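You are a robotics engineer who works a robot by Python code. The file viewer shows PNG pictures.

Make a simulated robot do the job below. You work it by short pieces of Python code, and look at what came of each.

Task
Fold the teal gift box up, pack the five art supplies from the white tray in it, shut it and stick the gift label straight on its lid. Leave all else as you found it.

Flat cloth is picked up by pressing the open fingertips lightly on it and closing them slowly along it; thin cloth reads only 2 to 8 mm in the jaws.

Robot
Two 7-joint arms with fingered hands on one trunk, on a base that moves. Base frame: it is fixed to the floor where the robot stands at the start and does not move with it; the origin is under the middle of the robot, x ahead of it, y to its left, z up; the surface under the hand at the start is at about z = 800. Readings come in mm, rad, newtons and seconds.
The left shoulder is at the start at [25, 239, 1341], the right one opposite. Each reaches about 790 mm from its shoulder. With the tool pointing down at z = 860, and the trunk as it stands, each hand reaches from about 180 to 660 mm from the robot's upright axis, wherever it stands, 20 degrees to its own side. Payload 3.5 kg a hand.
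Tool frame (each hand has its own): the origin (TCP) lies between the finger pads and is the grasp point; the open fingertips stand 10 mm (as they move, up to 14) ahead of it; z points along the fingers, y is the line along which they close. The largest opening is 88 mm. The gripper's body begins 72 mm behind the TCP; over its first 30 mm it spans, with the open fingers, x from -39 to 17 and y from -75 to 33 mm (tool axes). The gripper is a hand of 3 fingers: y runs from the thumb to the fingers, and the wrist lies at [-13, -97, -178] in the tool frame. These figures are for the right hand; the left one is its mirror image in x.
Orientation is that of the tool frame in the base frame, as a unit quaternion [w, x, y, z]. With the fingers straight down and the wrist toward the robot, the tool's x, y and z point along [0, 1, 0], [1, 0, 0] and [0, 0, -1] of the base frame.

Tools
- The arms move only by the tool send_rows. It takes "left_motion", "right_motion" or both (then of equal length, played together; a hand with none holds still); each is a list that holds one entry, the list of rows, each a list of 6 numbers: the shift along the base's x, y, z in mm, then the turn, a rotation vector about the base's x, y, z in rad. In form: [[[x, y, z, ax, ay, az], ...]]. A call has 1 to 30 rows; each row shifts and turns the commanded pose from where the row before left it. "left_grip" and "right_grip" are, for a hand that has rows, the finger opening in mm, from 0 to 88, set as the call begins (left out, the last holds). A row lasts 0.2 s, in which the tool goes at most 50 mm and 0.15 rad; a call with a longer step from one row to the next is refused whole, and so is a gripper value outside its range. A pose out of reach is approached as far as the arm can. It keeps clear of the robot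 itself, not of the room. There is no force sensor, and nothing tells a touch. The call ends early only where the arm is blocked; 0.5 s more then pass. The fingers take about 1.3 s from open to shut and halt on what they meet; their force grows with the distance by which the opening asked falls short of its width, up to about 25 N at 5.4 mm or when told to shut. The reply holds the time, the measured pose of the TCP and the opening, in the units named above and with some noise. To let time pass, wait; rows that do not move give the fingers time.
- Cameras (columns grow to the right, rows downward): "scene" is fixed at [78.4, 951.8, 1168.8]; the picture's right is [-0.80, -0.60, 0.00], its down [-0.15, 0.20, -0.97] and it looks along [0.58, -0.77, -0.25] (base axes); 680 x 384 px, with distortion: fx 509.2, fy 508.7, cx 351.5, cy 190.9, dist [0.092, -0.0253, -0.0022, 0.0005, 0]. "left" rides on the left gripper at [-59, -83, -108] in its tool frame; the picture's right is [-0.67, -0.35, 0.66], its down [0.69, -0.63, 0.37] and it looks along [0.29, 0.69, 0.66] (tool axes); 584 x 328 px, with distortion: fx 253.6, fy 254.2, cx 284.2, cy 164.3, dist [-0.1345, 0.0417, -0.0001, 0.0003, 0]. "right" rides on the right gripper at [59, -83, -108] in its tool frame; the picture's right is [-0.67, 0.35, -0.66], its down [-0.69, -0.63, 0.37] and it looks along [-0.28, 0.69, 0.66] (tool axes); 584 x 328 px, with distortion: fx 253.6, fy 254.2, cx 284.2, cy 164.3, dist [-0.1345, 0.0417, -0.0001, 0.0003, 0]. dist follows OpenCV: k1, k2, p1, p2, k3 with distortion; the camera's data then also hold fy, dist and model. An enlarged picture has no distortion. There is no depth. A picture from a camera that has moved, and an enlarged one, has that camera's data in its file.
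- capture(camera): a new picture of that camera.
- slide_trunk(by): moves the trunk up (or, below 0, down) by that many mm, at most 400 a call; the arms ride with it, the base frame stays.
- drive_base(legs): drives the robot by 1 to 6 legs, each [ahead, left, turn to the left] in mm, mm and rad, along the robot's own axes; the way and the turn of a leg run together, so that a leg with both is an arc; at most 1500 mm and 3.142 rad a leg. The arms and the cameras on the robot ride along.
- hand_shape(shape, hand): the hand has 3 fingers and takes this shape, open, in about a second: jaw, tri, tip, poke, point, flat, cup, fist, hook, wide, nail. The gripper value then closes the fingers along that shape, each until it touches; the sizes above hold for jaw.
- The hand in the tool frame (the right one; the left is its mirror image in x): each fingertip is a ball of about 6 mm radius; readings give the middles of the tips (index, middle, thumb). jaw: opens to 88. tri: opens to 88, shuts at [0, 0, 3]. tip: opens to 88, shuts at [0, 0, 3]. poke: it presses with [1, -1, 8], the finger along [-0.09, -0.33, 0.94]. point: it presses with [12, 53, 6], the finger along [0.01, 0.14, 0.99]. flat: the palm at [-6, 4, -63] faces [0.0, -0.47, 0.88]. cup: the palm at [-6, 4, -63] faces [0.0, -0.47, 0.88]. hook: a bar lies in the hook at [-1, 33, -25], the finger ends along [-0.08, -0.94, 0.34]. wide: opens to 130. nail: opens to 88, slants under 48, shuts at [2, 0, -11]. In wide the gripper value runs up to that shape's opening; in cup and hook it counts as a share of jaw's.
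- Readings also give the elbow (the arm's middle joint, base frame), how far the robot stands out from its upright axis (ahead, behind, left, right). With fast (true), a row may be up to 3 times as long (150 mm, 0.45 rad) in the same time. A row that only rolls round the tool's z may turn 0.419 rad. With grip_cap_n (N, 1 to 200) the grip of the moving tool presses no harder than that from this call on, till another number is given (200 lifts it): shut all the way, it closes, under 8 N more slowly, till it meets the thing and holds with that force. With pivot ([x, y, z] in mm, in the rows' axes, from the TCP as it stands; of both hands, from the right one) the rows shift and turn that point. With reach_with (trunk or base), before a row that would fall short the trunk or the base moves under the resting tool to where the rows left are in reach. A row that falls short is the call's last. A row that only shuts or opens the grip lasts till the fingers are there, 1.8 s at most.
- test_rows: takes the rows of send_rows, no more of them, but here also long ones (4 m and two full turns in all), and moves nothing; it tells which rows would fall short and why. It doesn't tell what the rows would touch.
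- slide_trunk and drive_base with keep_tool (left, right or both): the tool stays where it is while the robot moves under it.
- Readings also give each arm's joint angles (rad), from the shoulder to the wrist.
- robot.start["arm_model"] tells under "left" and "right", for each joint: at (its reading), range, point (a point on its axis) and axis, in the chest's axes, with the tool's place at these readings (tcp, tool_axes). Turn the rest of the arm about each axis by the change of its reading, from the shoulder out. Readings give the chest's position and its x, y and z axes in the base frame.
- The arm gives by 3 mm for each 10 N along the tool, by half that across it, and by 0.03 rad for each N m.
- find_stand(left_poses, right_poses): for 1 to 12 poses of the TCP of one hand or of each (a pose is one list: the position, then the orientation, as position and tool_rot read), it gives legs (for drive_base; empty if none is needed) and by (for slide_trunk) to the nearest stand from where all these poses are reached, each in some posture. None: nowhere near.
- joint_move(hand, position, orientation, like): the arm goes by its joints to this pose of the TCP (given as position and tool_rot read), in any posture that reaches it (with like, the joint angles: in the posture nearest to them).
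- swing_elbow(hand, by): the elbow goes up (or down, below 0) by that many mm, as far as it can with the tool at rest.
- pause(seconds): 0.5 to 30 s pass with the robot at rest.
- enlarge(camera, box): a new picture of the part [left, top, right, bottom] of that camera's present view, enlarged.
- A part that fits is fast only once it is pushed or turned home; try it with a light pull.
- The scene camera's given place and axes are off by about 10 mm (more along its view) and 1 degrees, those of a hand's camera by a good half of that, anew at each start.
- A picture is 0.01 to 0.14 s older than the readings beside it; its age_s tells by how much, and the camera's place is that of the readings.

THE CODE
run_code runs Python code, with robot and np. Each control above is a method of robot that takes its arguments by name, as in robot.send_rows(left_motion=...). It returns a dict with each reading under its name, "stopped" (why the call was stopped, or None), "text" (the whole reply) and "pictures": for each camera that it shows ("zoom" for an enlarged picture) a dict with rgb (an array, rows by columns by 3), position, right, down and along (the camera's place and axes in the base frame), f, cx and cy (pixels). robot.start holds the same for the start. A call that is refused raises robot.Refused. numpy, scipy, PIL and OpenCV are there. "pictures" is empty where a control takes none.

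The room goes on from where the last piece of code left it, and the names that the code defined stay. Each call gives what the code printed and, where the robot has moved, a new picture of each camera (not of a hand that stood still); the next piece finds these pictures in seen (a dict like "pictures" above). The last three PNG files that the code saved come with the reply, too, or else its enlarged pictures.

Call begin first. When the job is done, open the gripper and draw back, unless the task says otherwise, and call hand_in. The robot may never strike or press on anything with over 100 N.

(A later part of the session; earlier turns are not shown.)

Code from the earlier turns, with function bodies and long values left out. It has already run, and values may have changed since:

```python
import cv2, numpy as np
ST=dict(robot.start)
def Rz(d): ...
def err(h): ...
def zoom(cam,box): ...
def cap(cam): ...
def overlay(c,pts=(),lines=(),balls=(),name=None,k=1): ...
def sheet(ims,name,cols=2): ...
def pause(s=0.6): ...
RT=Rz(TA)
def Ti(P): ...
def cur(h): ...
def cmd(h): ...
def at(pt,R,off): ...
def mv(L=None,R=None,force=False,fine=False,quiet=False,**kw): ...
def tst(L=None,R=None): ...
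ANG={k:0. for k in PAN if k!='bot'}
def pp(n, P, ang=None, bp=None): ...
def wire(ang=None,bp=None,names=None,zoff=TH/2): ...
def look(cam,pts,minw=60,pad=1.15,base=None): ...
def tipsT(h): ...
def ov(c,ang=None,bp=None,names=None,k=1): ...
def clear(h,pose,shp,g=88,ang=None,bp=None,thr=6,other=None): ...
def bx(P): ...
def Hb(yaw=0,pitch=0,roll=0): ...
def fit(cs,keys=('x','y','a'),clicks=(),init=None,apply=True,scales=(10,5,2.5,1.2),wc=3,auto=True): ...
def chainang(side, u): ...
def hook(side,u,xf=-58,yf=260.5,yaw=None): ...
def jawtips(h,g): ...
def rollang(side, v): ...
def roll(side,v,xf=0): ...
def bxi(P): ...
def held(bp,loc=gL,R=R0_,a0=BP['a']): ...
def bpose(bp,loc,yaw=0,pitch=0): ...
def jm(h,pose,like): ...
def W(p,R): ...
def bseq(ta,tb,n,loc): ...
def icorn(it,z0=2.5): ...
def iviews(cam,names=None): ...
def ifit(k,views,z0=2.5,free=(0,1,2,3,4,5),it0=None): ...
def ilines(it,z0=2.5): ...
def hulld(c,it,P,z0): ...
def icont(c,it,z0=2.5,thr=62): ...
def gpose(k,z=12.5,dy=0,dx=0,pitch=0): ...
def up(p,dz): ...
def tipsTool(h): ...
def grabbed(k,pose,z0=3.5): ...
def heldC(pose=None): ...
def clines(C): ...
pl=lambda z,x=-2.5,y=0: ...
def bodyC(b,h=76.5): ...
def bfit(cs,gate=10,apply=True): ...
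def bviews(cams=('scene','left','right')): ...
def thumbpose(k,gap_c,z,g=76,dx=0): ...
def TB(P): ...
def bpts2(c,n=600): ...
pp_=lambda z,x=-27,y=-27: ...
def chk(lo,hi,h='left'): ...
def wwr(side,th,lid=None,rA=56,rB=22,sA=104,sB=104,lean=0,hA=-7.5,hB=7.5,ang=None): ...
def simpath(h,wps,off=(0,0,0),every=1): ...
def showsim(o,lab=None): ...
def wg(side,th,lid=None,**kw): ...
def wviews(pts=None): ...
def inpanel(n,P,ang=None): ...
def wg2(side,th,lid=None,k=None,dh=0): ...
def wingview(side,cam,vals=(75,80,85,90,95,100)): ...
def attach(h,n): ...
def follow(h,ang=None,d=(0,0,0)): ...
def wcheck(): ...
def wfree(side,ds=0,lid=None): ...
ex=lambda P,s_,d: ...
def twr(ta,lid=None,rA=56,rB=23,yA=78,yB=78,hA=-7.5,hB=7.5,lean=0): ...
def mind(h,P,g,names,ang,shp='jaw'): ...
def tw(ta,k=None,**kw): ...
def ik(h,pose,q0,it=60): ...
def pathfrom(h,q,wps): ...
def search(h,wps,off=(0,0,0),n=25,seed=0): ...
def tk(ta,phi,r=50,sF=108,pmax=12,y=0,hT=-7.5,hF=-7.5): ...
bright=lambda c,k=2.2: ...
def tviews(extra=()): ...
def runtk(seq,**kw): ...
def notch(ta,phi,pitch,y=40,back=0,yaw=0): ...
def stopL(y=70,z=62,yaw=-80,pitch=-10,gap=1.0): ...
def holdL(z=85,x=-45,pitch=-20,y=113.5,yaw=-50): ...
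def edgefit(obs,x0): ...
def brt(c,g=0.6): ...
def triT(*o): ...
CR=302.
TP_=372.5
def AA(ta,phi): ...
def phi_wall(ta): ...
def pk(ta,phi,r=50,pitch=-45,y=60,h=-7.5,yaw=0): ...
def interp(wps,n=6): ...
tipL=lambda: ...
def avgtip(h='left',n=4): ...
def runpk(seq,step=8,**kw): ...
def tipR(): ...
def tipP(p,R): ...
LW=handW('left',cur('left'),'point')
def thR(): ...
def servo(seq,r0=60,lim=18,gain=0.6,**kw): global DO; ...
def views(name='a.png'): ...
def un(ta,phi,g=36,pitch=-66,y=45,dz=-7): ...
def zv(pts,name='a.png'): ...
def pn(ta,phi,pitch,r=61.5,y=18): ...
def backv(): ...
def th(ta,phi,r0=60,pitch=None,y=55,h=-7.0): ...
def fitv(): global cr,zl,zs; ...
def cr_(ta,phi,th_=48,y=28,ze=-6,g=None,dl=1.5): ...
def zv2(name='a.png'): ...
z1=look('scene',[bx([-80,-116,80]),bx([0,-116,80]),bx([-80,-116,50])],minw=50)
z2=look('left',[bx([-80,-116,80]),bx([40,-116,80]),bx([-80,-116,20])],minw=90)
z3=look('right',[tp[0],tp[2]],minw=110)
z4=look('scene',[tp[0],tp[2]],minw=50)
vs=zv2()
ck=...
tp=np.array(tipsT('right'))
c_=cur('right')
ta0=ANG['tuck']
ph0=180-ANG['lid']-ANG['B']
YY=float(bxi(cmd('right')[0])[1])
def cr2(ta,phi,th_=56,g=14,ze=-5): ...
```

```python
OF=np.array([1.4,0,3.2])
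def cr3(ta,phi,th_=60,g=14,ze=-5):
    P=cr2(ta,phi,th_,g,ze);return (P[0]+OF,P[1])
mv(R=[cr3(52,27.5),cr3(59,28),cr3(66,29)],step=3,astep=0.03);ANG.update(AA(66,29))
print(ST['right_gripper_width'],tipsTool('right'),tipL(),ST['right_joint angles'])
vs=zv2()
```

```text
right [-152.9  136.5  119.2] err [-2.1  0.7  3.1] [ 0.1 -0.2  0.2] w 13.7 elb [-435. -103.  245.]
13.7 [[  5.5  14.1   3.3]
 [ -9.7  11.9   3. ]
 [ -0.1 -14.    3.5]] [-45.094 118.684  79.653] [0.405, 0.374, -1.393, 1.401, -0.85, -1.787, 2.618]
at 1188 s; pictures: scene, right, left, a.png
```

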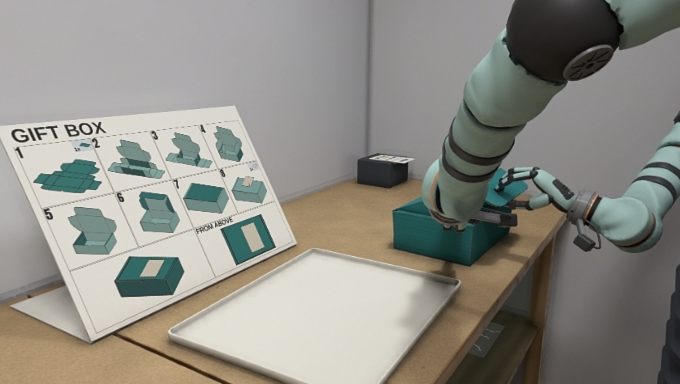

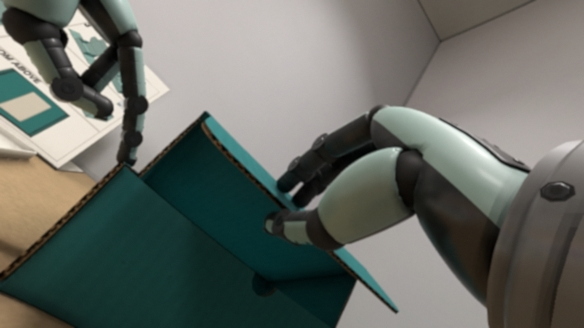

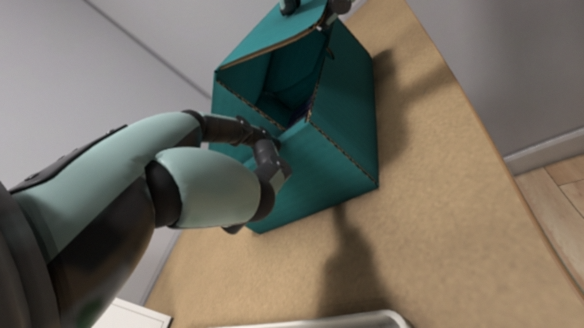

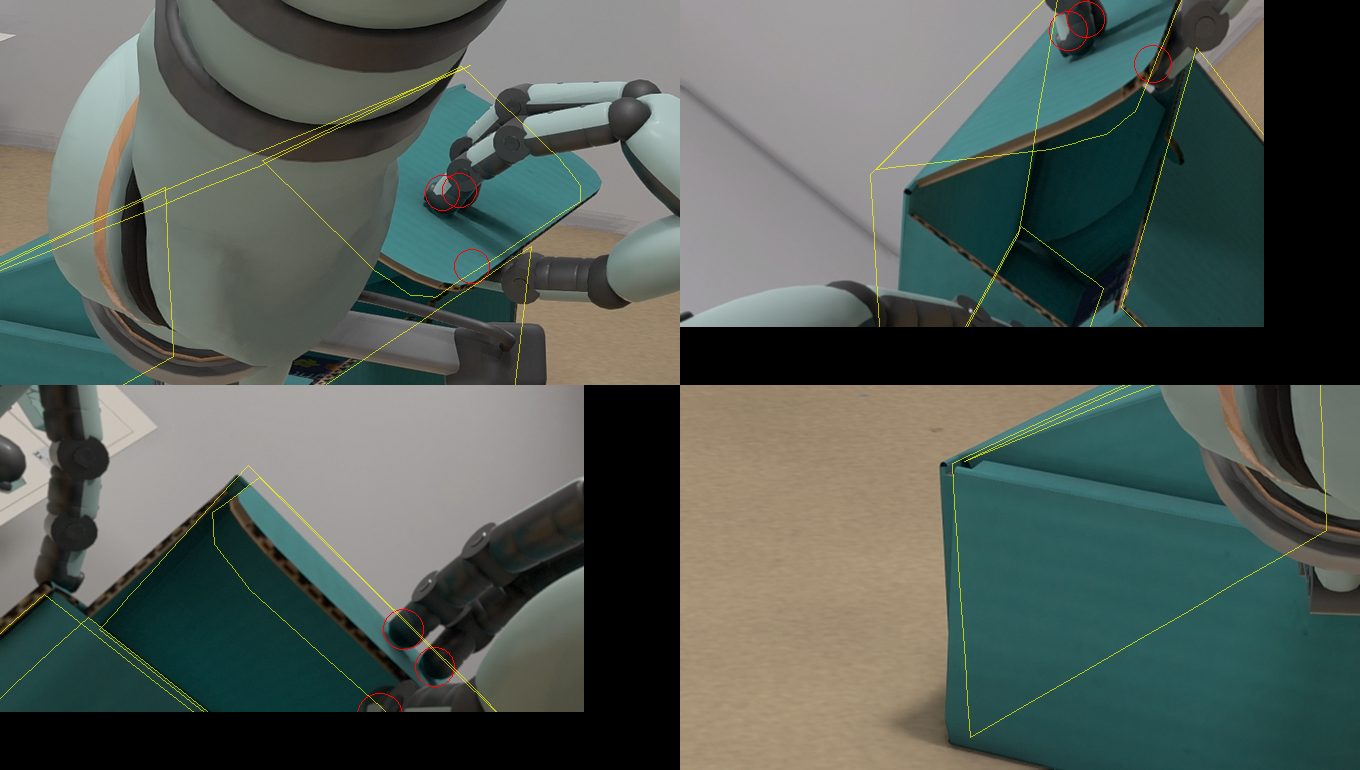

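```python
def load(h,n=8):
    e=[];w=[]
    for _ in range(n):
        pause(0.5);a,b=err(h);e.append(a@RT);w.append(b)
    return np.mean(e,0).round(1),np.mean(w,0).round(2)
print('R',load('right'),'L',err('left'))
vs=zv2()
ck=[(vs[0],'tuck',(367.4,93,0),(447,287)),(vs[0],'tuck',(372.5,-80,0),(599,192)),(vs[1],'lid',(CR,104,0),(228,190)),(vs[2],'lid',(CR,104,0),(238,478-385)),(vs[3],'B',(151.5,112,0),(264,464-385)),
 (vs[1],'F',(-151,-112,0),(515,52)),(vs[2],'F',(-151,114,0),(50,585-385)),(vs[3],'B',(76,115,0),(271,740-385))]
fit([],('x','y','a','B','lid','tuck'),clicks=ck,auto=False);print('phi',180-ANG['lid']-ANG['B'])
tp=np.array(tipsT('right'));print((inpanel('tuck',tp)-[CR,0,0]).round(1),tipL())
c_=cur('right');print('edge in tool',((pp('tuck',[TP_,28,0])-c_[0])@c_[1]).round(1))
vs=zv2()
```

```text
R (array([-1.4,  0.5,  2.2]), array([ 0.18, -0.  ,  0.13])) L (array([ 1.439, -2.431,  6.097]), array([-1.104, -0.324, -0.243]))
fit {'x': -55.0, 'y': 99.8, 'a': -1.6, 'B': 83.1, 'lid': 71.9, 'tuck': 50.2} median 2.18
phi 25.009731394200372
[[37.5 38.4 -6.2]
 [38.3 22.7 -6.7]
 [59.9 33.7 12.1]] [-44.509 118.123  80.699]
edge in tool [ -6.  -14.1 -12.5]
at 1193 s; pictures: scene, left, a.png
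```

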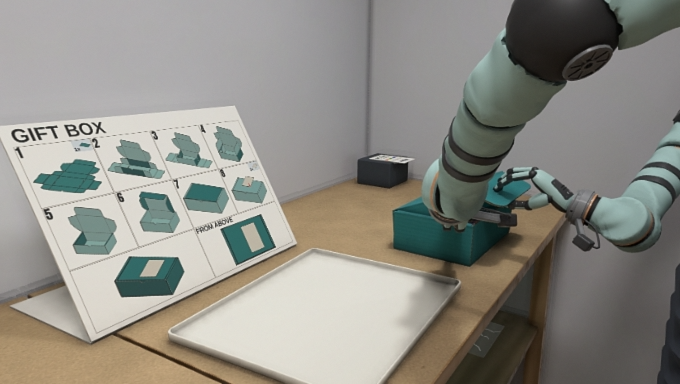

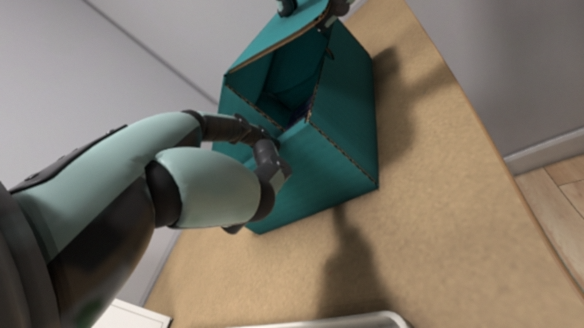

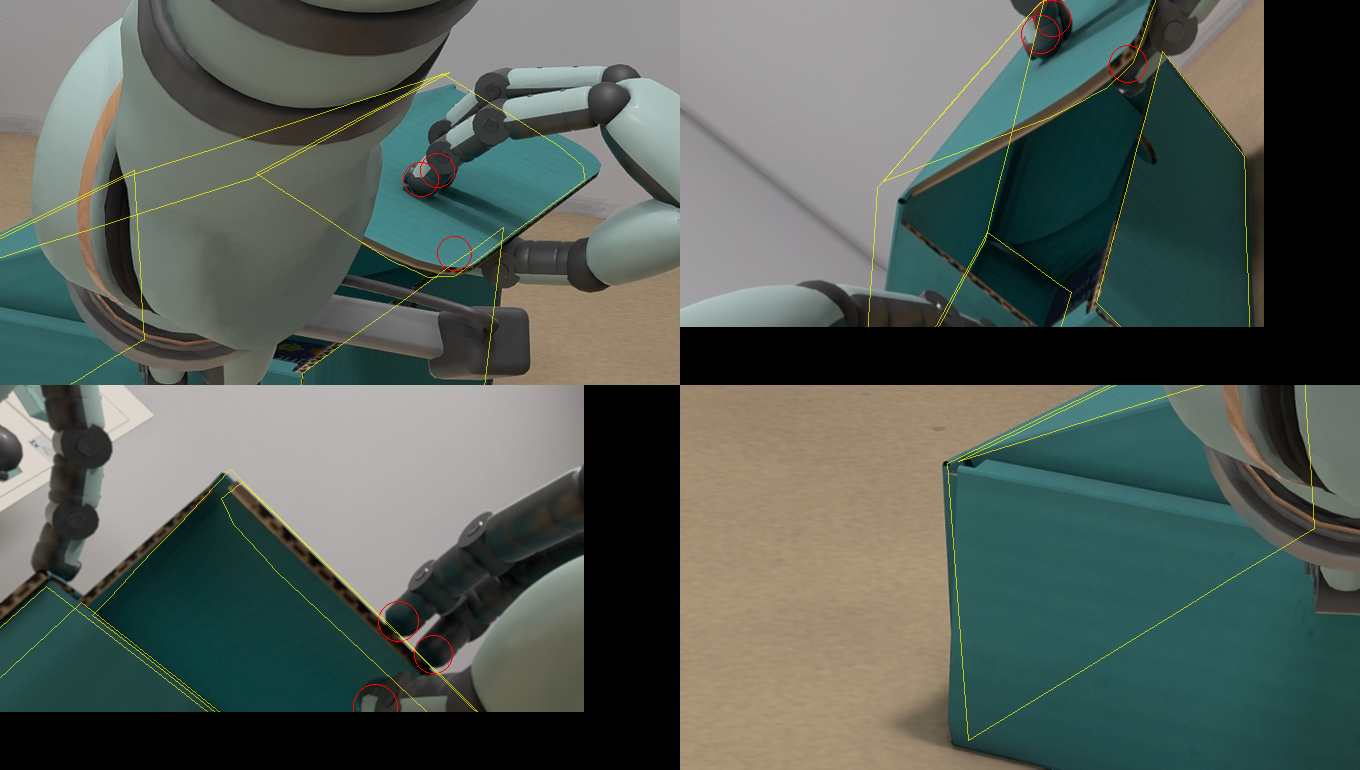

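```python
c_=cmd('right')
mv(R=(c_[0]+[-14,0,4],c_[1]),rg=30,step=4,quiet=True)
mv(R=[(c_[0]+[-45,0,8],c_[1]),(c_[0]+[-55,0,70],c_[1])],step=10)
FL=np.diag([-1.,-1,1])
def sp(ta,phi,lead=0,r=58,y=45,back=0):
    A=AA(ta,phi);R=Hb(0,-90-(ta-phi+lead))@FL
    return at(pp('tuck',[CR+r+back,y,0],A),R,[0,0,2]),A
ANG['B']=86.5
arc=[(32,30),(36,38),(50,42),(65,43),(78,43),(88,43)]
for s in arc:
    P,A_=sp(*s);print(s,bxi(P[0]).round(),'wr',(P[0]+P[1]@[-13,-97,-178]).round(),clear('right',P,'jaw',3,A_,other=LW,thr=12))
Rr=Hb(0,-80);p0=np.array([-225,125,230.])
roll=[(p0,Rr@Rz(-a)) for a in(0,45,90,135,180)]
print([clear('right',w,'jaw',30,other=LW,thr=25) for w in roll])
showsim(simpath('right',roll+[sp(32,30,back=40)[0]]+[sp(*s)[0] for s in arc]))
tst(R=roll+[sp(32,30,back=40)[0]]+[sp(*s)[0] for s in arc])
fitv()
```

```text
right [-204.4  133.9  188.7] err [ 1.4 -1.8  2.6] [0.2 0.3 0.1] w 27.4 elb [-450. -137.  251.]
(32, 30) [-110.   45.  150.] wr [-344.  166.  241.] index-tuck:-0 middle-tuck:-0 thumb-tuck:1
(36, 38) [-98.  45. 172.] wr [-326.  165.  275.] index-tuck:-0 middle-tuck:-0 thumb-tuck:1
(50, 42) [-91.  45. 169.] wr [-334.  166.  240.] index-tuck:-0 middle-tuck:-0 thumb-tuck:1
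(65, 43) [-85.  45. 157.] wr [-340.  166.  180.] index-tuck:-0 middle-tuck:-0 thumb-tuck:1
(78, 43) [-79.  45. 145.] wr [-333.  166.  122.] index-tuck:-0 middle-tuck:-0 thumb-tuck:1
(88, 43) [-72.  45. 137.] wr [-320.  165.   80.] index-F:4 index-tuck:-0 middle-F:4 middle-tuck:-0 thumb-tuck:1
['', '', '', '', '']
   0 q [ 0.36  0.56 -1.45  1.87 -0.99 -1.98  2.45] elb [-452. -155.  260.] ymin -155 short 0.0
   1 q [ 0.69  0.79 -1.79  2.08 -0.87 -1.76  1.75] elb [-380. -201.  340.] ymin -201 short 0.0
   2 q [ 1.06  0.88 -2.02  2.32 -0.47 -1.55  1.  ] elb [-322. -202.  426.] ymin -208 short 0.0
   3 q [ 1.38  0.76 -2.08  2.43  0.3  -1.64  0.37] elb [-271. -146.  492.] ymin -199 short 0.0
   4 q [ 1.62  0.46 -2.06  2.33  1.14 -1.9   0.  ] elb [-242.  -40.  534.] ymin -137 short 0.0
   5 q [ 1.39  0.22 -2.2   1.96  0.95 -2.03  0.12] elb [-255.    3.  442.] ymin -28 short 0.0
   6 q [ 1.45  0.25 -2.22  1.88  0.88 -1.84  0.01] elb [-250.    0.  461.] ymin 0 short 0.0
   7 q [ 1.54  0.31 -2.18  1.94  0.91 -1.71 -0.08] elb [-244.   -7.  495.] ymin -7 short 0.0
   8 q [ 1.46  0.25 -2.22  1.85  0.86 -1.91  0.05] elb [-249.    1.  466.] ymin -4 short 0.0
   9 q [ 1.31  0.17 -2.28  1.66  0.79 -2.15  0.19] elb [-265.    9.  415.] ymin 4 short 0.0
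   10 q [ 1.17  0.1  -2.32  1.4   0.71 -2.29  0.28] elb [-288.   16.  369.] ymin 11 short 0.0
   11 q [ 1.06  0.02 -2.37  1.13  0.63 -2.32  0.33] elb [-312.   27.  337.] ymin 19 short 0.0
pred right elbow end [-312.   27.  337.] min y -208.0 min z 255.0 q [ 1.06  0.02 -2.37  1.13  0.63 -2.32  0.33] short 0.0 
every row is in reach
right fingertips at the last pose, as now bent (base frame): [[445.0, 76.0, 927.0], [444.0, 91.0, 927.0], [413.0, 78.0, 956.0]]
at 1196 s; pictures: scene, right, a.png
```

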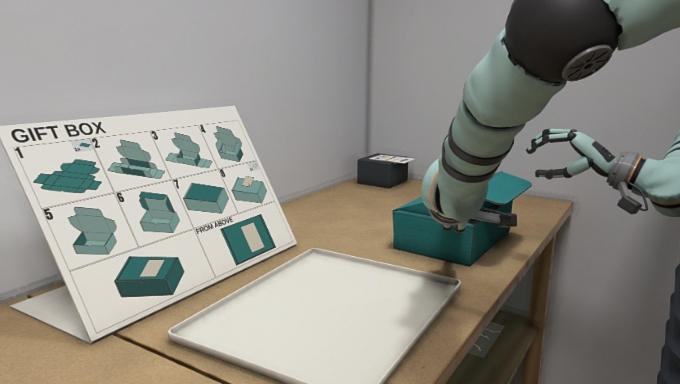

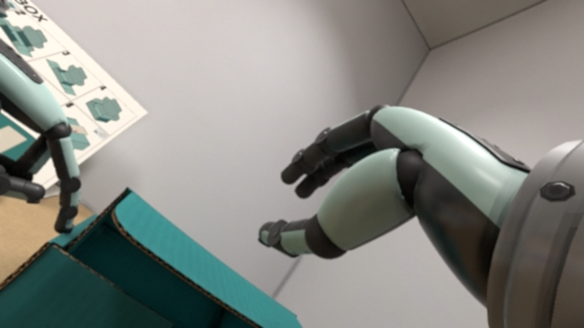

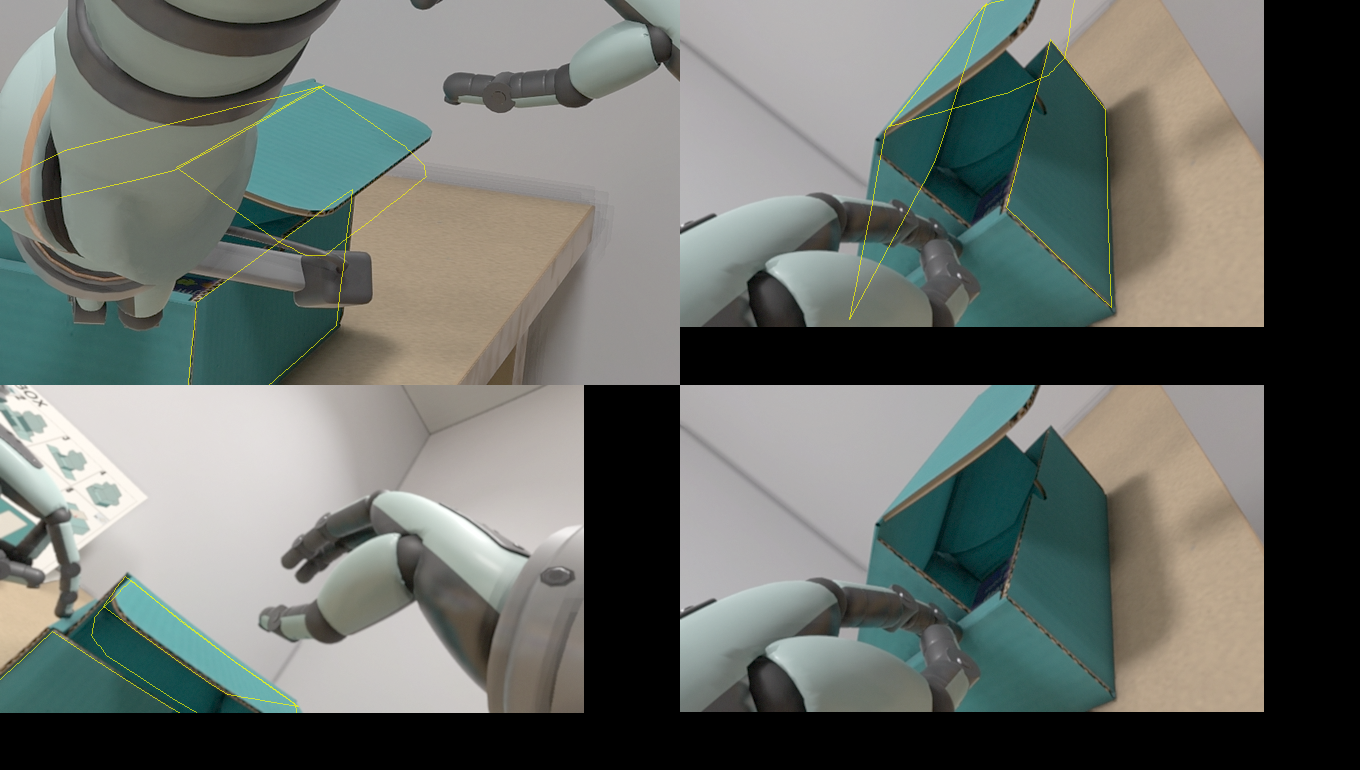

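```python
for w in roll[:]:
    mv(R=w,astep=0.13,step=25)
    if Ti(ST['right_elbow'])[1]<-240: print('elbow');break
ANG.update(AA(35,26))
zs=look('scene',[bx([-80,-116,60]),bx([-140,-100,170]),bx([-140,100,60]),bx([-80,116,60])],minw=70)
zl=look('left',[bx([-80,110,0]),bx([-70,100,170]),bx([-80,-110,80]),bx([-80,-110,0])],minw=200);cr=cap('right');zb=backv()
N_=['F','lid','tuck','B']
sheet([ov(brt(c),names=N_) for c in(zs,zl,cr,zb)],'a.png')
```

```text
right [-223.5  124.6  232.1] err [ 1.5 -0.4  2.1] [0.1 0.  0.2] w 27.5 elb [-448. -155.  260.]
right [-224.8  124.4  231.6] err [ 0.2 -0.6  1.6] [ 0.2  0.3 -0. ] w 27.5 elb [-379. -199.  337.]
right [-226.   124.1  230.8] err [-1.  -0.9  0.8] [ 0.   0.2 -0.1] w 27.5 elb [-317. -197.  427.]
right [-224.7  125.1  230.9] err [0.3 0.1 0.9] [ 0.2 -0.1 -0.2] w 27.5 elb [-265. -139.  493.]
right [-224.5  124.5  231.1] err [ 0.5 -0.5  1.1] [ 0.1 -0.2 -0.2] w 27.5 elb [-242.  -36.  535.]
at 1206 s; pictures: scene, right, left, a.png
```

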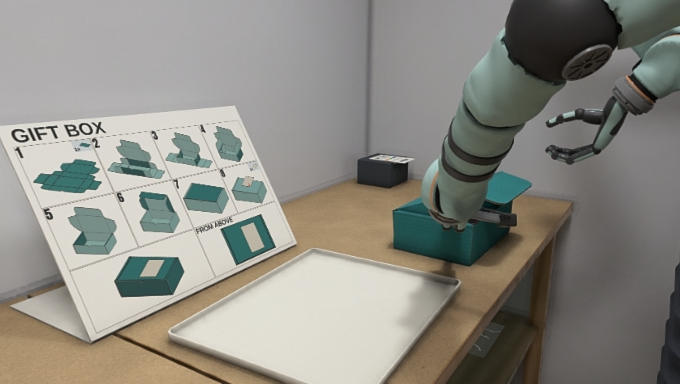

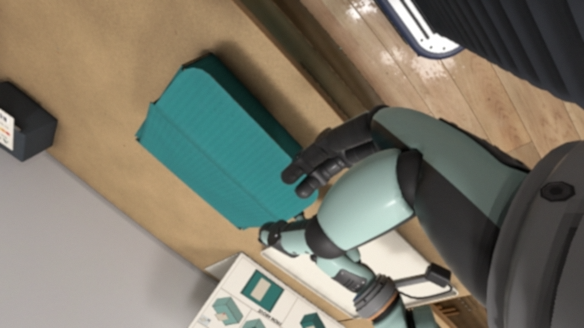

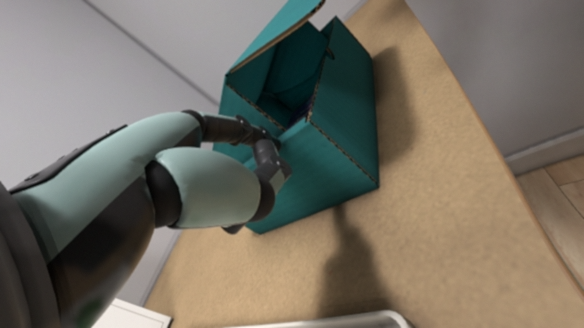

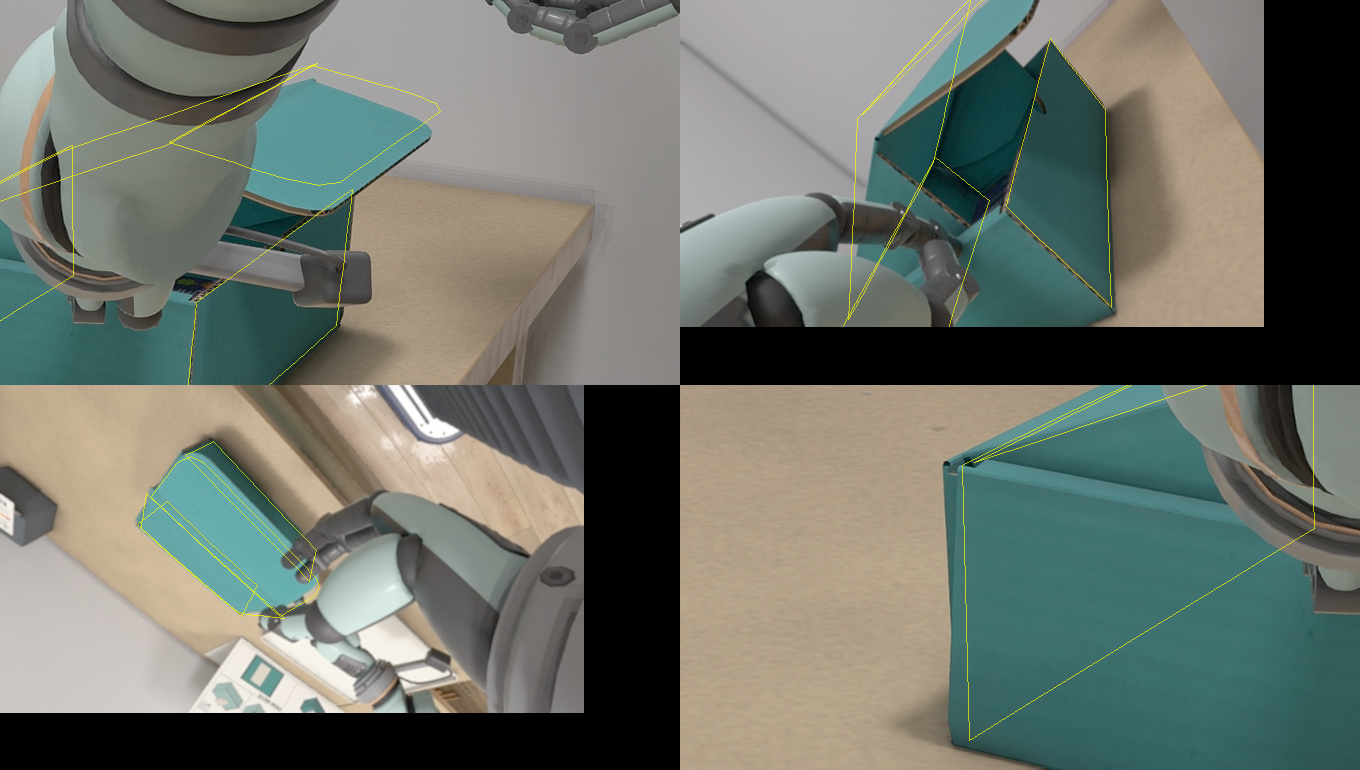

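```python
ck=[(zs,'tuck',(367.4,93,0),(318,214)),(zs,'tuck',(372.5,-80,0),(430,137)),(zs,'lid',(CR,-104,0),(314,81)),(zl,'lid',(CR,104,0),(198,138)),(cr,'lid',(CR,-104,0),(150,103)),(zb,'B',(151.5,112,0),(266,78)),
 (zl,'F',(-151,-112,0),(370,40)),(zl,'F',(-151,114,0),(328,207)),(zb,'B',(76,115,0),(274,355))]
fit([],('x','y','a','B','lid','tuck'),clicks=ck,auto=False);ta0=ANG['tuck'];ph0=180-ANG['lid']-ANG['B'];print('phi',ph0,tipL())
YY=48
P0=sp(ta0,ph0,y=YY,back=35)[0];P1=sp(ta0,ph0,y=YY)[0]
wl=[cur('right'),up(P0,20),P0,P1];print([clear('right',w,'jaw',28,other=LW,thr=6) for w in interp(wl,4)])
tst(R=wl[1:])
mv(R=wl[1:3],step=15,quiet=True);mv(R=P1,step=7,fine=True)
vs=zv2()
```

```text
fit {'x': -52.6, 'y': 97.1, 'a': -1.4, 'B': 83.6, 'lid': 74.9, 'tuck': 33.8} median 1.89
phi 21.42485481517778 [-47.064 120.813  81.031]
['', '', '', '', '', '', '', '', '', '', '', '']
pred right elbow end [-269.   32.  414.] min y -16.0 min z 392.0 q [ 1.33  0.1  -2.35  1.67  0.85 -2.    0.21] short 0.0 
every row is in reach
right fingertips at the last pose, as now bent (base frame): [[395.0, 72.0, 901.0], [394.0, 87.0, 901.0], [385.0, 76.0, 943.0]]
right [-167.9  147.6  119.1] err [-2.2 -0.1  0.5] [-0.  -0.4  0.4] w 27.5 elb [-278.  -22.  377.]
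at 1211 s; pictures: scene, right, a.png
```

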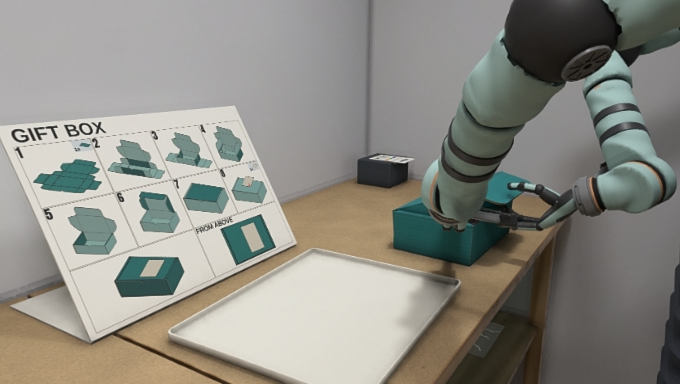

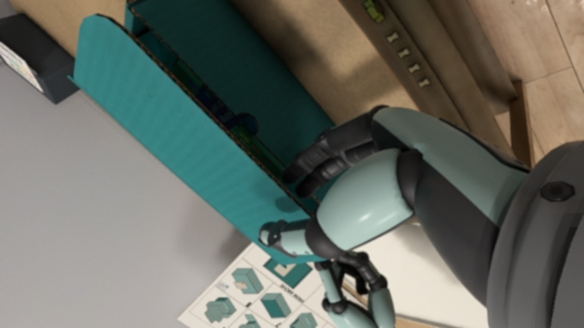

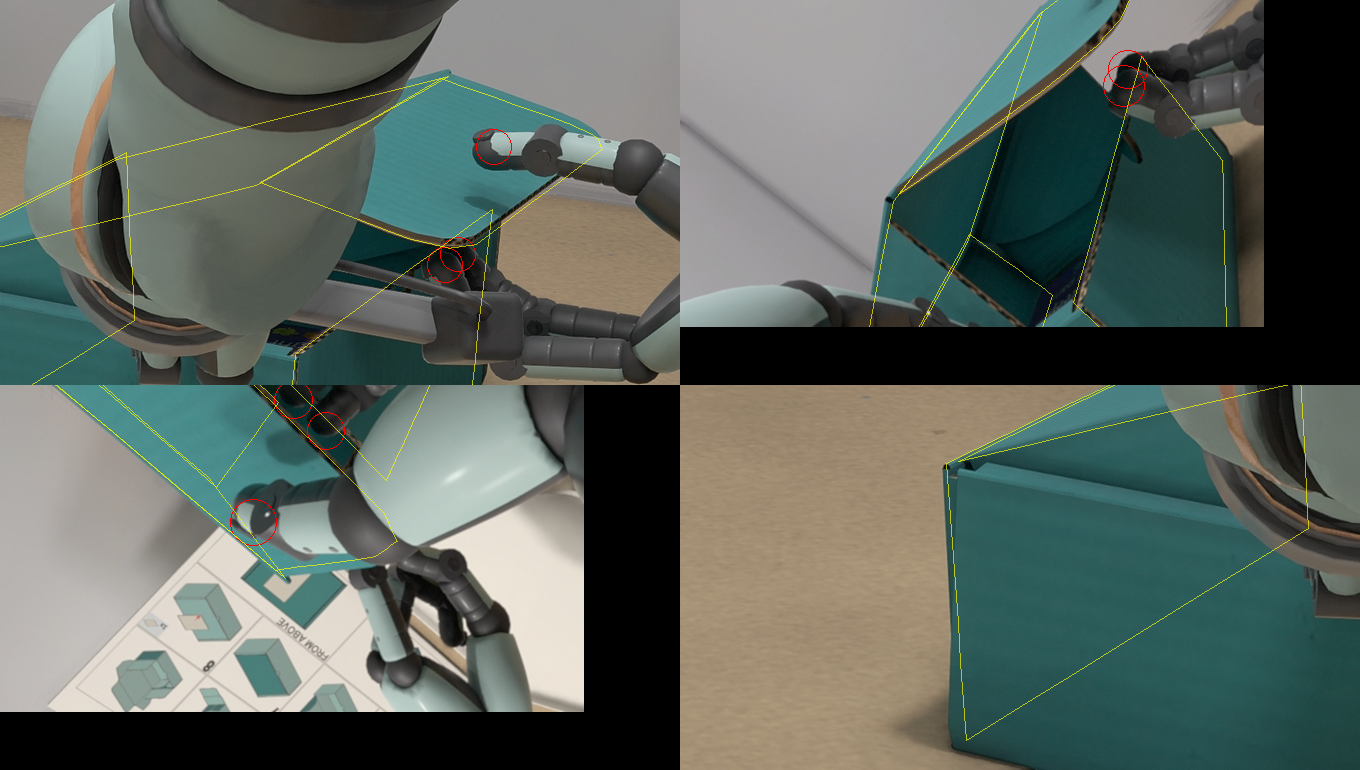

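```python
RR=51
mv(R=sp(ta0,ph0,y=YY,r=RR)[0],step=4,quiet=True)
mv(R=cmd('right'),rg=0,grip_cap_n=16,quiet=True);pause(0.5);print(ST['right_gripper_width'],tipsTool('right'))
tt=tipsTool('right');ym=((tt[0,1]+tt[1,1])/2+tt[2,1])/2;print(ym)
def sp(ta,phi,lead=0,r=RR,y=YY,back=0):
    A=AA(ta,phi);R=Hb(0,-90-(ta-phi+lead))@FL
    return at(pp('tuck',[CR+r+back,y,0],A),R,[0,ym,2]),A
ANG['B']=84.5
mv(R=[sp(34,28)[0],sp(35,34)[0],sp(38,40)[0]],step=6,astep=0.05,quiet=True)
mv(R=[sp(46,41,3)[0],sp(54,41,5)[0],sp(62,41,5)[0]],step=5,astep=0.05);ANG.update(AA(62,41))
print(ST['right_gripper_width'],tipsTool('right'),tipL())
vs=zv2()
```

```text
0.3 [[ 9.3  2.2  3.5]
 [-8.   2.9  3. ]
 [ 1.8 -7.2  2. ]]
-2.325000000000017
right [-132.3  147.   152.5] err [-2.1  0.1 -1.6] [-0.2 -0.1  0.2] w 0.3 elb [-281.  -15.  382.]
0.3 [[ 6.5  1.6  1.6]
 [-9.2  2.1  1.9]
 [ 1.6 -9.3  4.5]] [-46.123 122.093  80.543]
at 1219 s; pictures: scene, right, a.png
```

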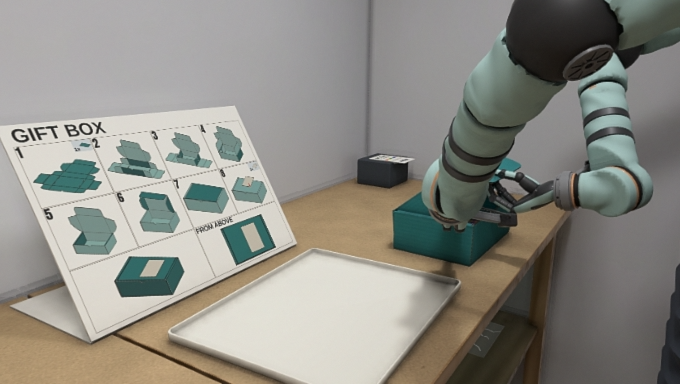

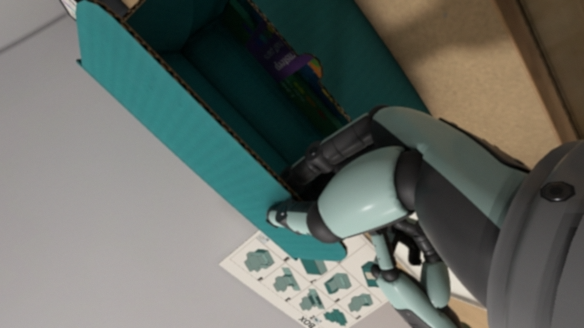

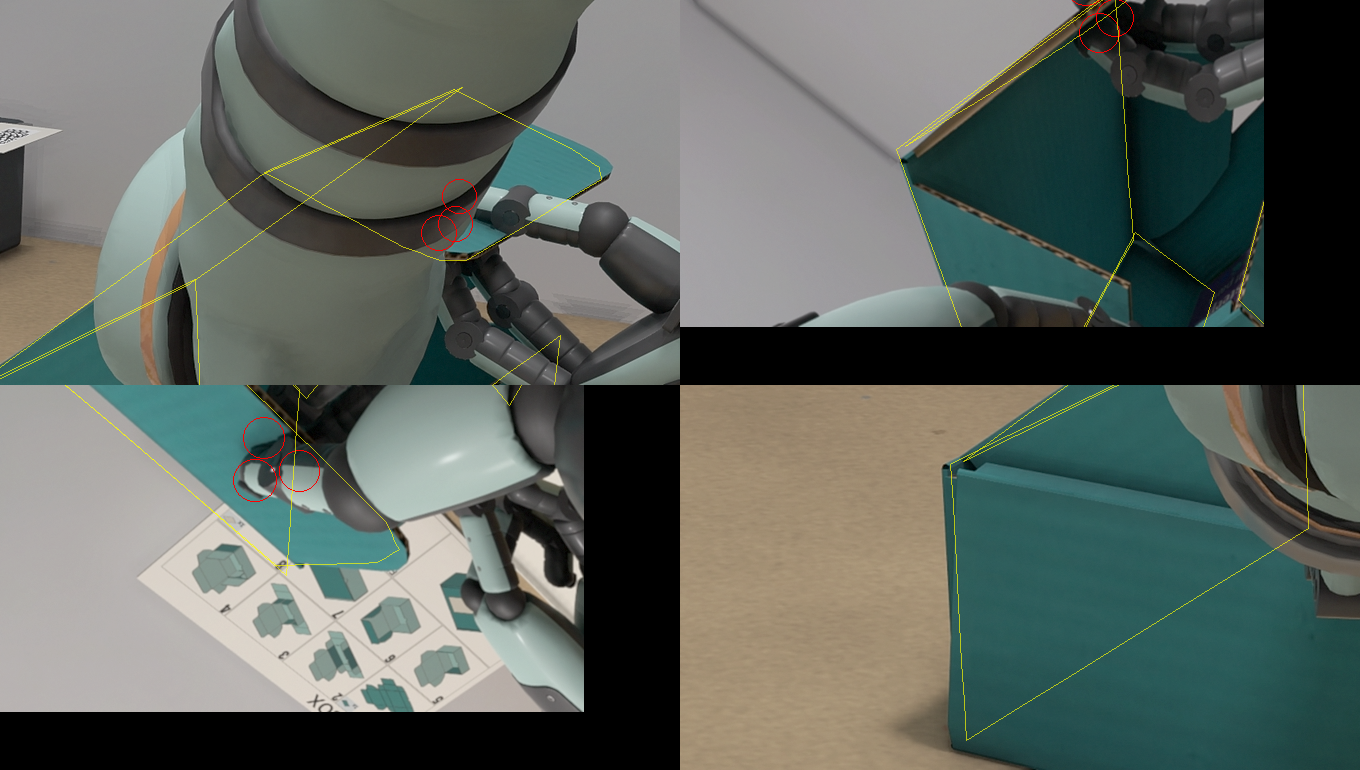

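```python
arc=[(70,42,5),(78,43,5),(86,44,3),(92,44,0),(98,44,-5),(104,44,-11)]
for s in arc:
    P,A_=sp(*s);print(s,bxi(P[0]).round(),'wr',(P[0]+P[1]@[-13,-97,-178]).round(),clear('right',P,'jaw',1,A_,other=LW,thr=16))
tst(R=[sp(*s)[0] for s in arc])
mv(R=[sp(*s)[0] for s in arc[:3]],step=5,astep=0.05);ANG.update(AA(86,44))
print(ST['right_gripper_width'],tipsTool('right'),tipL())
def zv2(name='a.png'):
    pts=[pp('tuck',[TP_-20,YY+20,0]),pp('tuck',[CR,99,0]),bx([-80,YY,70])]
    ims=[look(k,pts,minw=w) for k,w in(('scene',150),('left',300),('right',400))]+[backv()]
    sheet([overlay(brt(c,.7),lines=wire(names=['tuck','lid','F','B'])) for c in ims],name);return ims
vs=zv2()
```

```text
(70, 42, 5) [-74.  48. 150.] wr [-327.  165.  135.] index-tuck:1 middle-tuck:1 thumb-tuck:-2
(78, 43, 5) [-69.  48. 147.] wr [-318.  164.  107.] index-F:13 index-tuck:1 middle-F:13 middle-tuck:1 thumb-tuck:-2
(86, 44, 3) [-63.  48. 144.] wr [-308.  164.   87.] index-F:2 index-tuck:1 middle-F:2 middle-tuck:1 palm-F:4 thumb-tuck:-2
(92, 44, 0) [-59.  48. 140.] wr [-301.  164.   73.] index-F:-6 index-tuck:1 middle-F:-6 middle-tuck:1 palm-F:-4 thumb-tuck:-2
(98, 44, -5) [-55.  48. 137.] wr [-296.  164.   66.] index-F:-7 index-tuck:1 middle-F:-7 middle-tuck:1 palm-F:-9 thumb-tuck:-2
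(104, 44, -11) [-50.  48. 134.] wr [-291.  164.   63.] index-F:-5 index-tuck:1 middle-F:-5 middle-tuck:1 palm-F:-14 thumb-tuck:-3
pred right elbow end [-333.   28.  313.] min y -12.0 min z 313.0 q [ 0.95  0.01 -2.31  0.89  0.37 -2.14  0.21] short 0.0 
every row is in reach
right fingertips at the last pose, as now bent (base frame): [[452.0, 74.0, 934.0], [452.0, 90.0, 933.0], [445.0, 79.0, 941.0]]
right [-115.9  145.   142.9] err [-1.8 -1.6 -1.1] [-0.4 -0.2  0.4] w 0.3 elb [-323.  -10.  316.]
0.3 [[ 6.9  0.9  2.9]
 [-8.4  1.4  3.5]
 [ 1.6 -9.3  4.5]] [-46.382 121.726  80.311]
at 1221 s; pictures: scene, right, a.png
```

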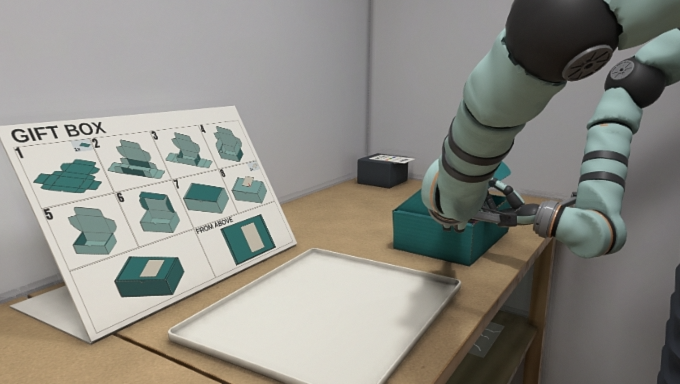

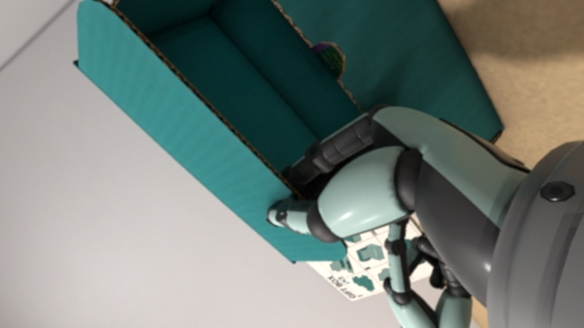

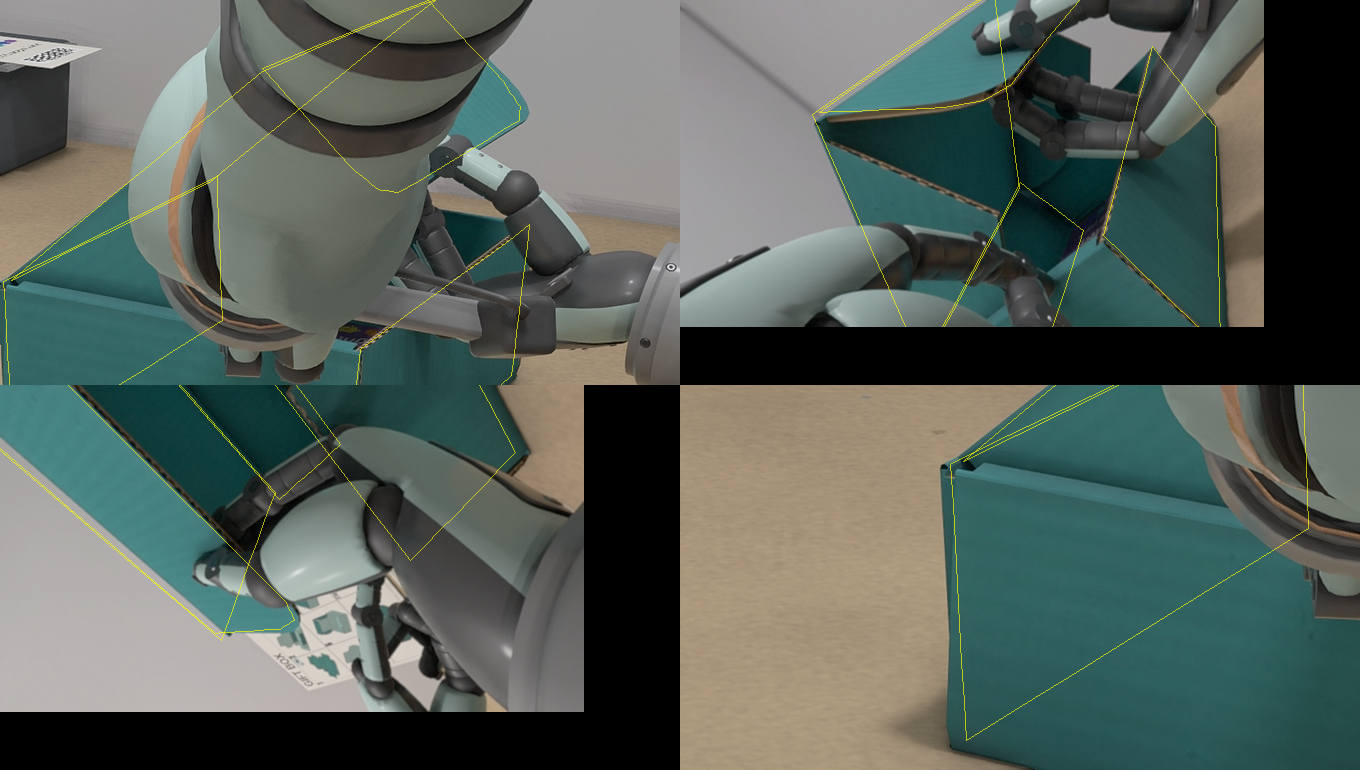

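```python
pause(6)
ANG['B']=85.5
mv(R=[sp(76,42,0)[0],sp(66,40,0)[0],sp(57,38,0)[0]],step=5,astep=0.05,quiet=True)
mv(R=cmd('right'),rg=24,grip_cap_n=200,quiet=True);pause(0.5)
mv(R=[sp(56,38,0,back=25)[0],sp(56,38,-10,back=55)[0]],step=7)
ANG.update(AA(52,38))
zs=look('scene',[bx([-80,-116,60]),bx([-140,-100,190]),bx([-140,100,60]),bx([-80,116,60])],minw=70)
zl=look('left',[bx([-80,110,0]),bx([-70,100,190]),bx([-80,-110,80]),bx([-80,-110,0])],minw=200);cr=cap('right');zb=backv()
sheet([ov(brt(c),names=N_) for c in(zs,zl,cr,zb)],'a.png')
```

```text
right [-190.4  147.   133.5] err [ 0.2 -1.4 -0.6] [-0.2  0.   0.4] w 24.9 elb [-294.  -67.  357.]
at 1233 s; pictures: scene, right, left, a.png
```

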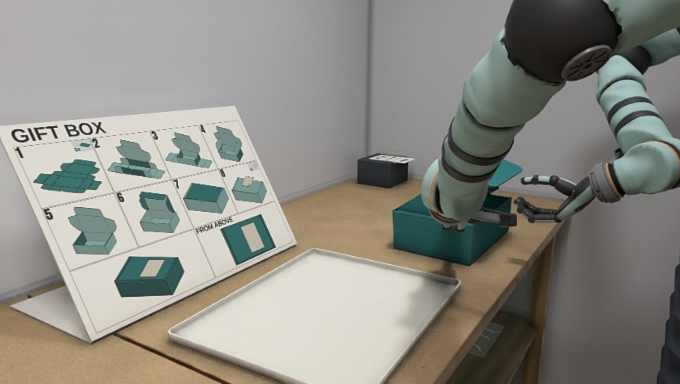

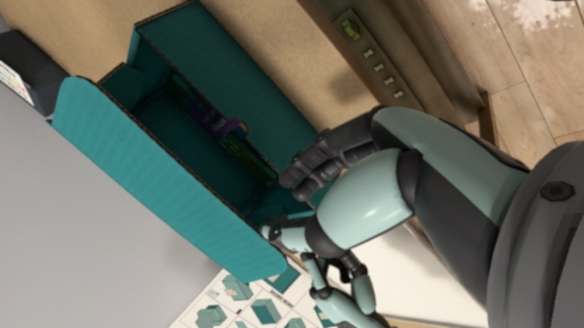

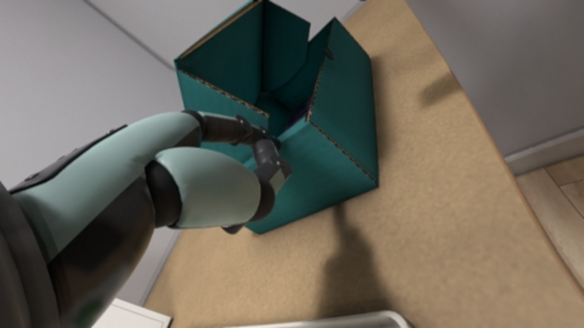

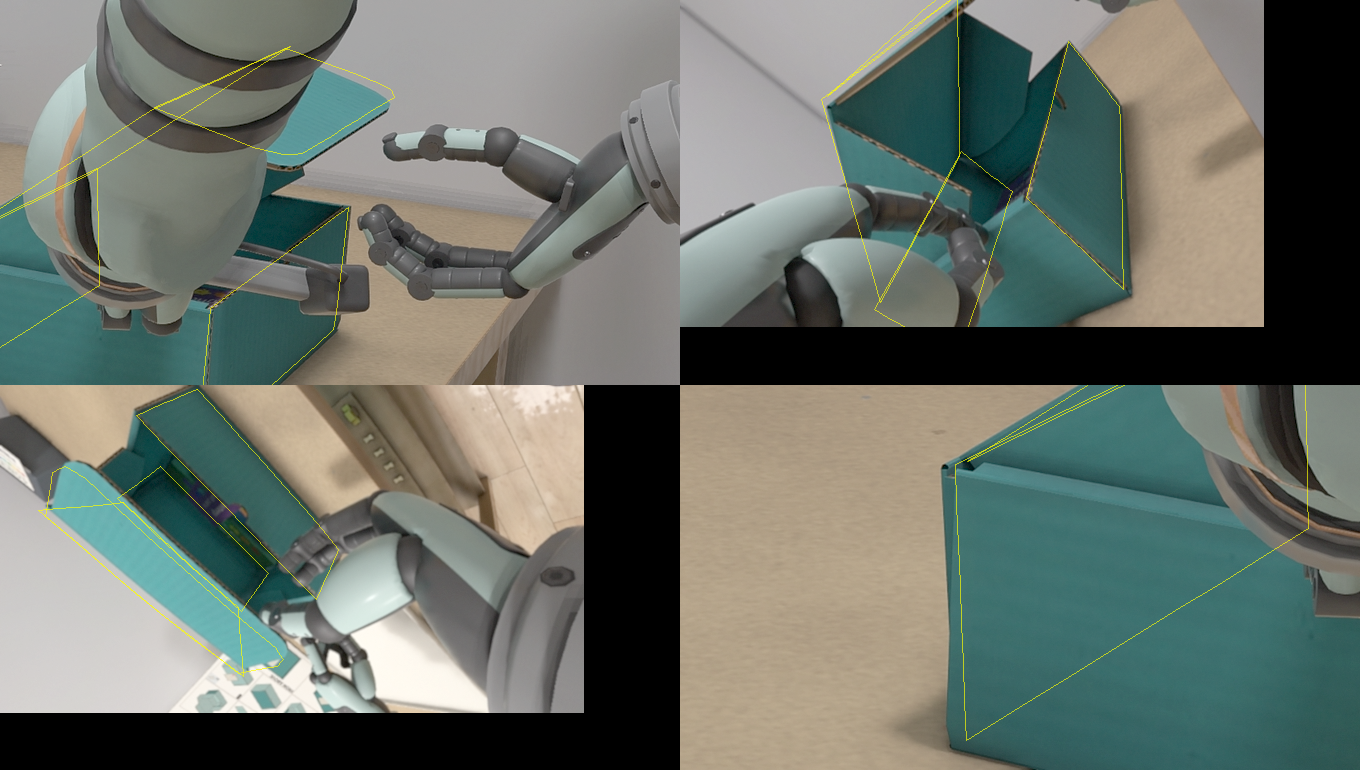

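```python
p0=np.array([-225,160,230.]);roll=[(p0,Rr@Rz(-a)) for a in(180,135,90,45,0)]
print([clear('right',w,'jaw',30,other=LW,thr=25) for w in interp([cur('right')]+roll,2)])
showsim(simpath('right',roll))
for w in roll:
    mv(R=w,astep=0.13,step=25)
    if Ti(ST['right_elbow'])[1]<-235: print('elbow');break
```

```text
['', '', '', '', '', '', '', '', '', '']
   0 q [ 1.12  0.49 -1.63  2.26  1.17 -2.32 -0.28] elb [-277.  -87.  400.] ymin -87 short 0.0
   1 q [ 0.96  0.74 -1.65  2.38  0.33 -1.63 -0.09] elb [-317. -169.  390.] ymin -169 short 0.0
   2 q [ 0.65  0.83 -1.58  2.28 -0.55 -1.24  0.55] elb [-387. -210.  343.] ymin -210 short 0.0
   3 q [ 0.35  0.68 -1.41  2.03 -1.17 -1.34  1.47] elb [-455. -186.  278.] ymin -211 short 0.0
   4 q [ 0.13  0.38 -1.22  1.79 -1.35 -1.63  2.28] elb [-515. -112.  226.] ymin -181 short 0.0
right [-224.7  157.4  229.1] err [ 0.3 -2.6 -0.9] [-0.4  0.   0.3] w 24.9 elb [-274.  -84.  405.]
right [-224.8  157.7  229.4] err [ 0.2 -2.3 -0.6] [-0.1 -0.4  0.5] w 24.9 elb [-315. -170.  393.]
right [-224.8  157.6  229.1] err [ 0.2 -2.4 -0.9] [-0.2 -0.3 -0. ] w 24.9 elb [-384. -211.  344.]
right [-225.9  159.5  229.3] err [-0.9 -0.5 -0.7] [-0.3  0.1 -0.2] w 24.9 elb [-449. -188.  278.]
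right [-226.3  159.   229.8] err [-1.3 -1.  -0.2] [-0.5  0.  -0. ] w 24.9 elb [-509. -116.  229.]
at 1243 s; pictures: scene, right
```

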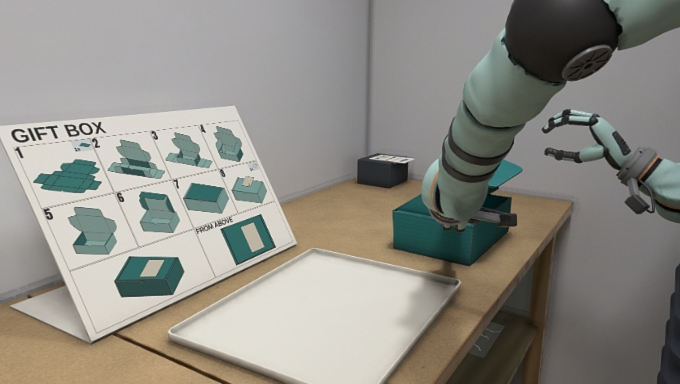

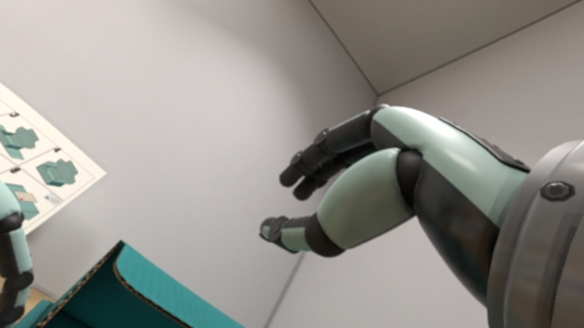

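```python
ANG['B']=83;ANG.update(AA(54,35))
P=th(54,35,r0=55,y=65,pitch=-25)[0]
mv(R=[(np.array([-200,160,250.]),Hb(0,-50)),(P[0]+[-10,0,30],P[1])],rg=84,step=15)
zs=look('scene',[bx([-80,-116,60]),bx([-140,-100,190]),bx([-140,100,60]),bx([-80,116,0])],minw=70)
zl=look('left',[bx([-80,110,0]),bx([-70,100,190]),bx([-80,-110,80]),bx([-80,-110,0])],minw=200);zr=zoom('right',[0,100,405,328]);zb=backv()
sheet([brt(c) for c in(zs,zl,zr,zb)],'b.png')
sheet([ov(brt(c),names=N_) for c in(zs,zl,zr,zb)],'a.png')
```

```text
right [-111.5  163.   201. ] err [ 0.2 -0.3 -2.3] [-0.2  0.1 -0. ] w 80.2 elb [-439.  -64.  236.]
at 1246 s; pictures: scene, right, b.png, a.png
```

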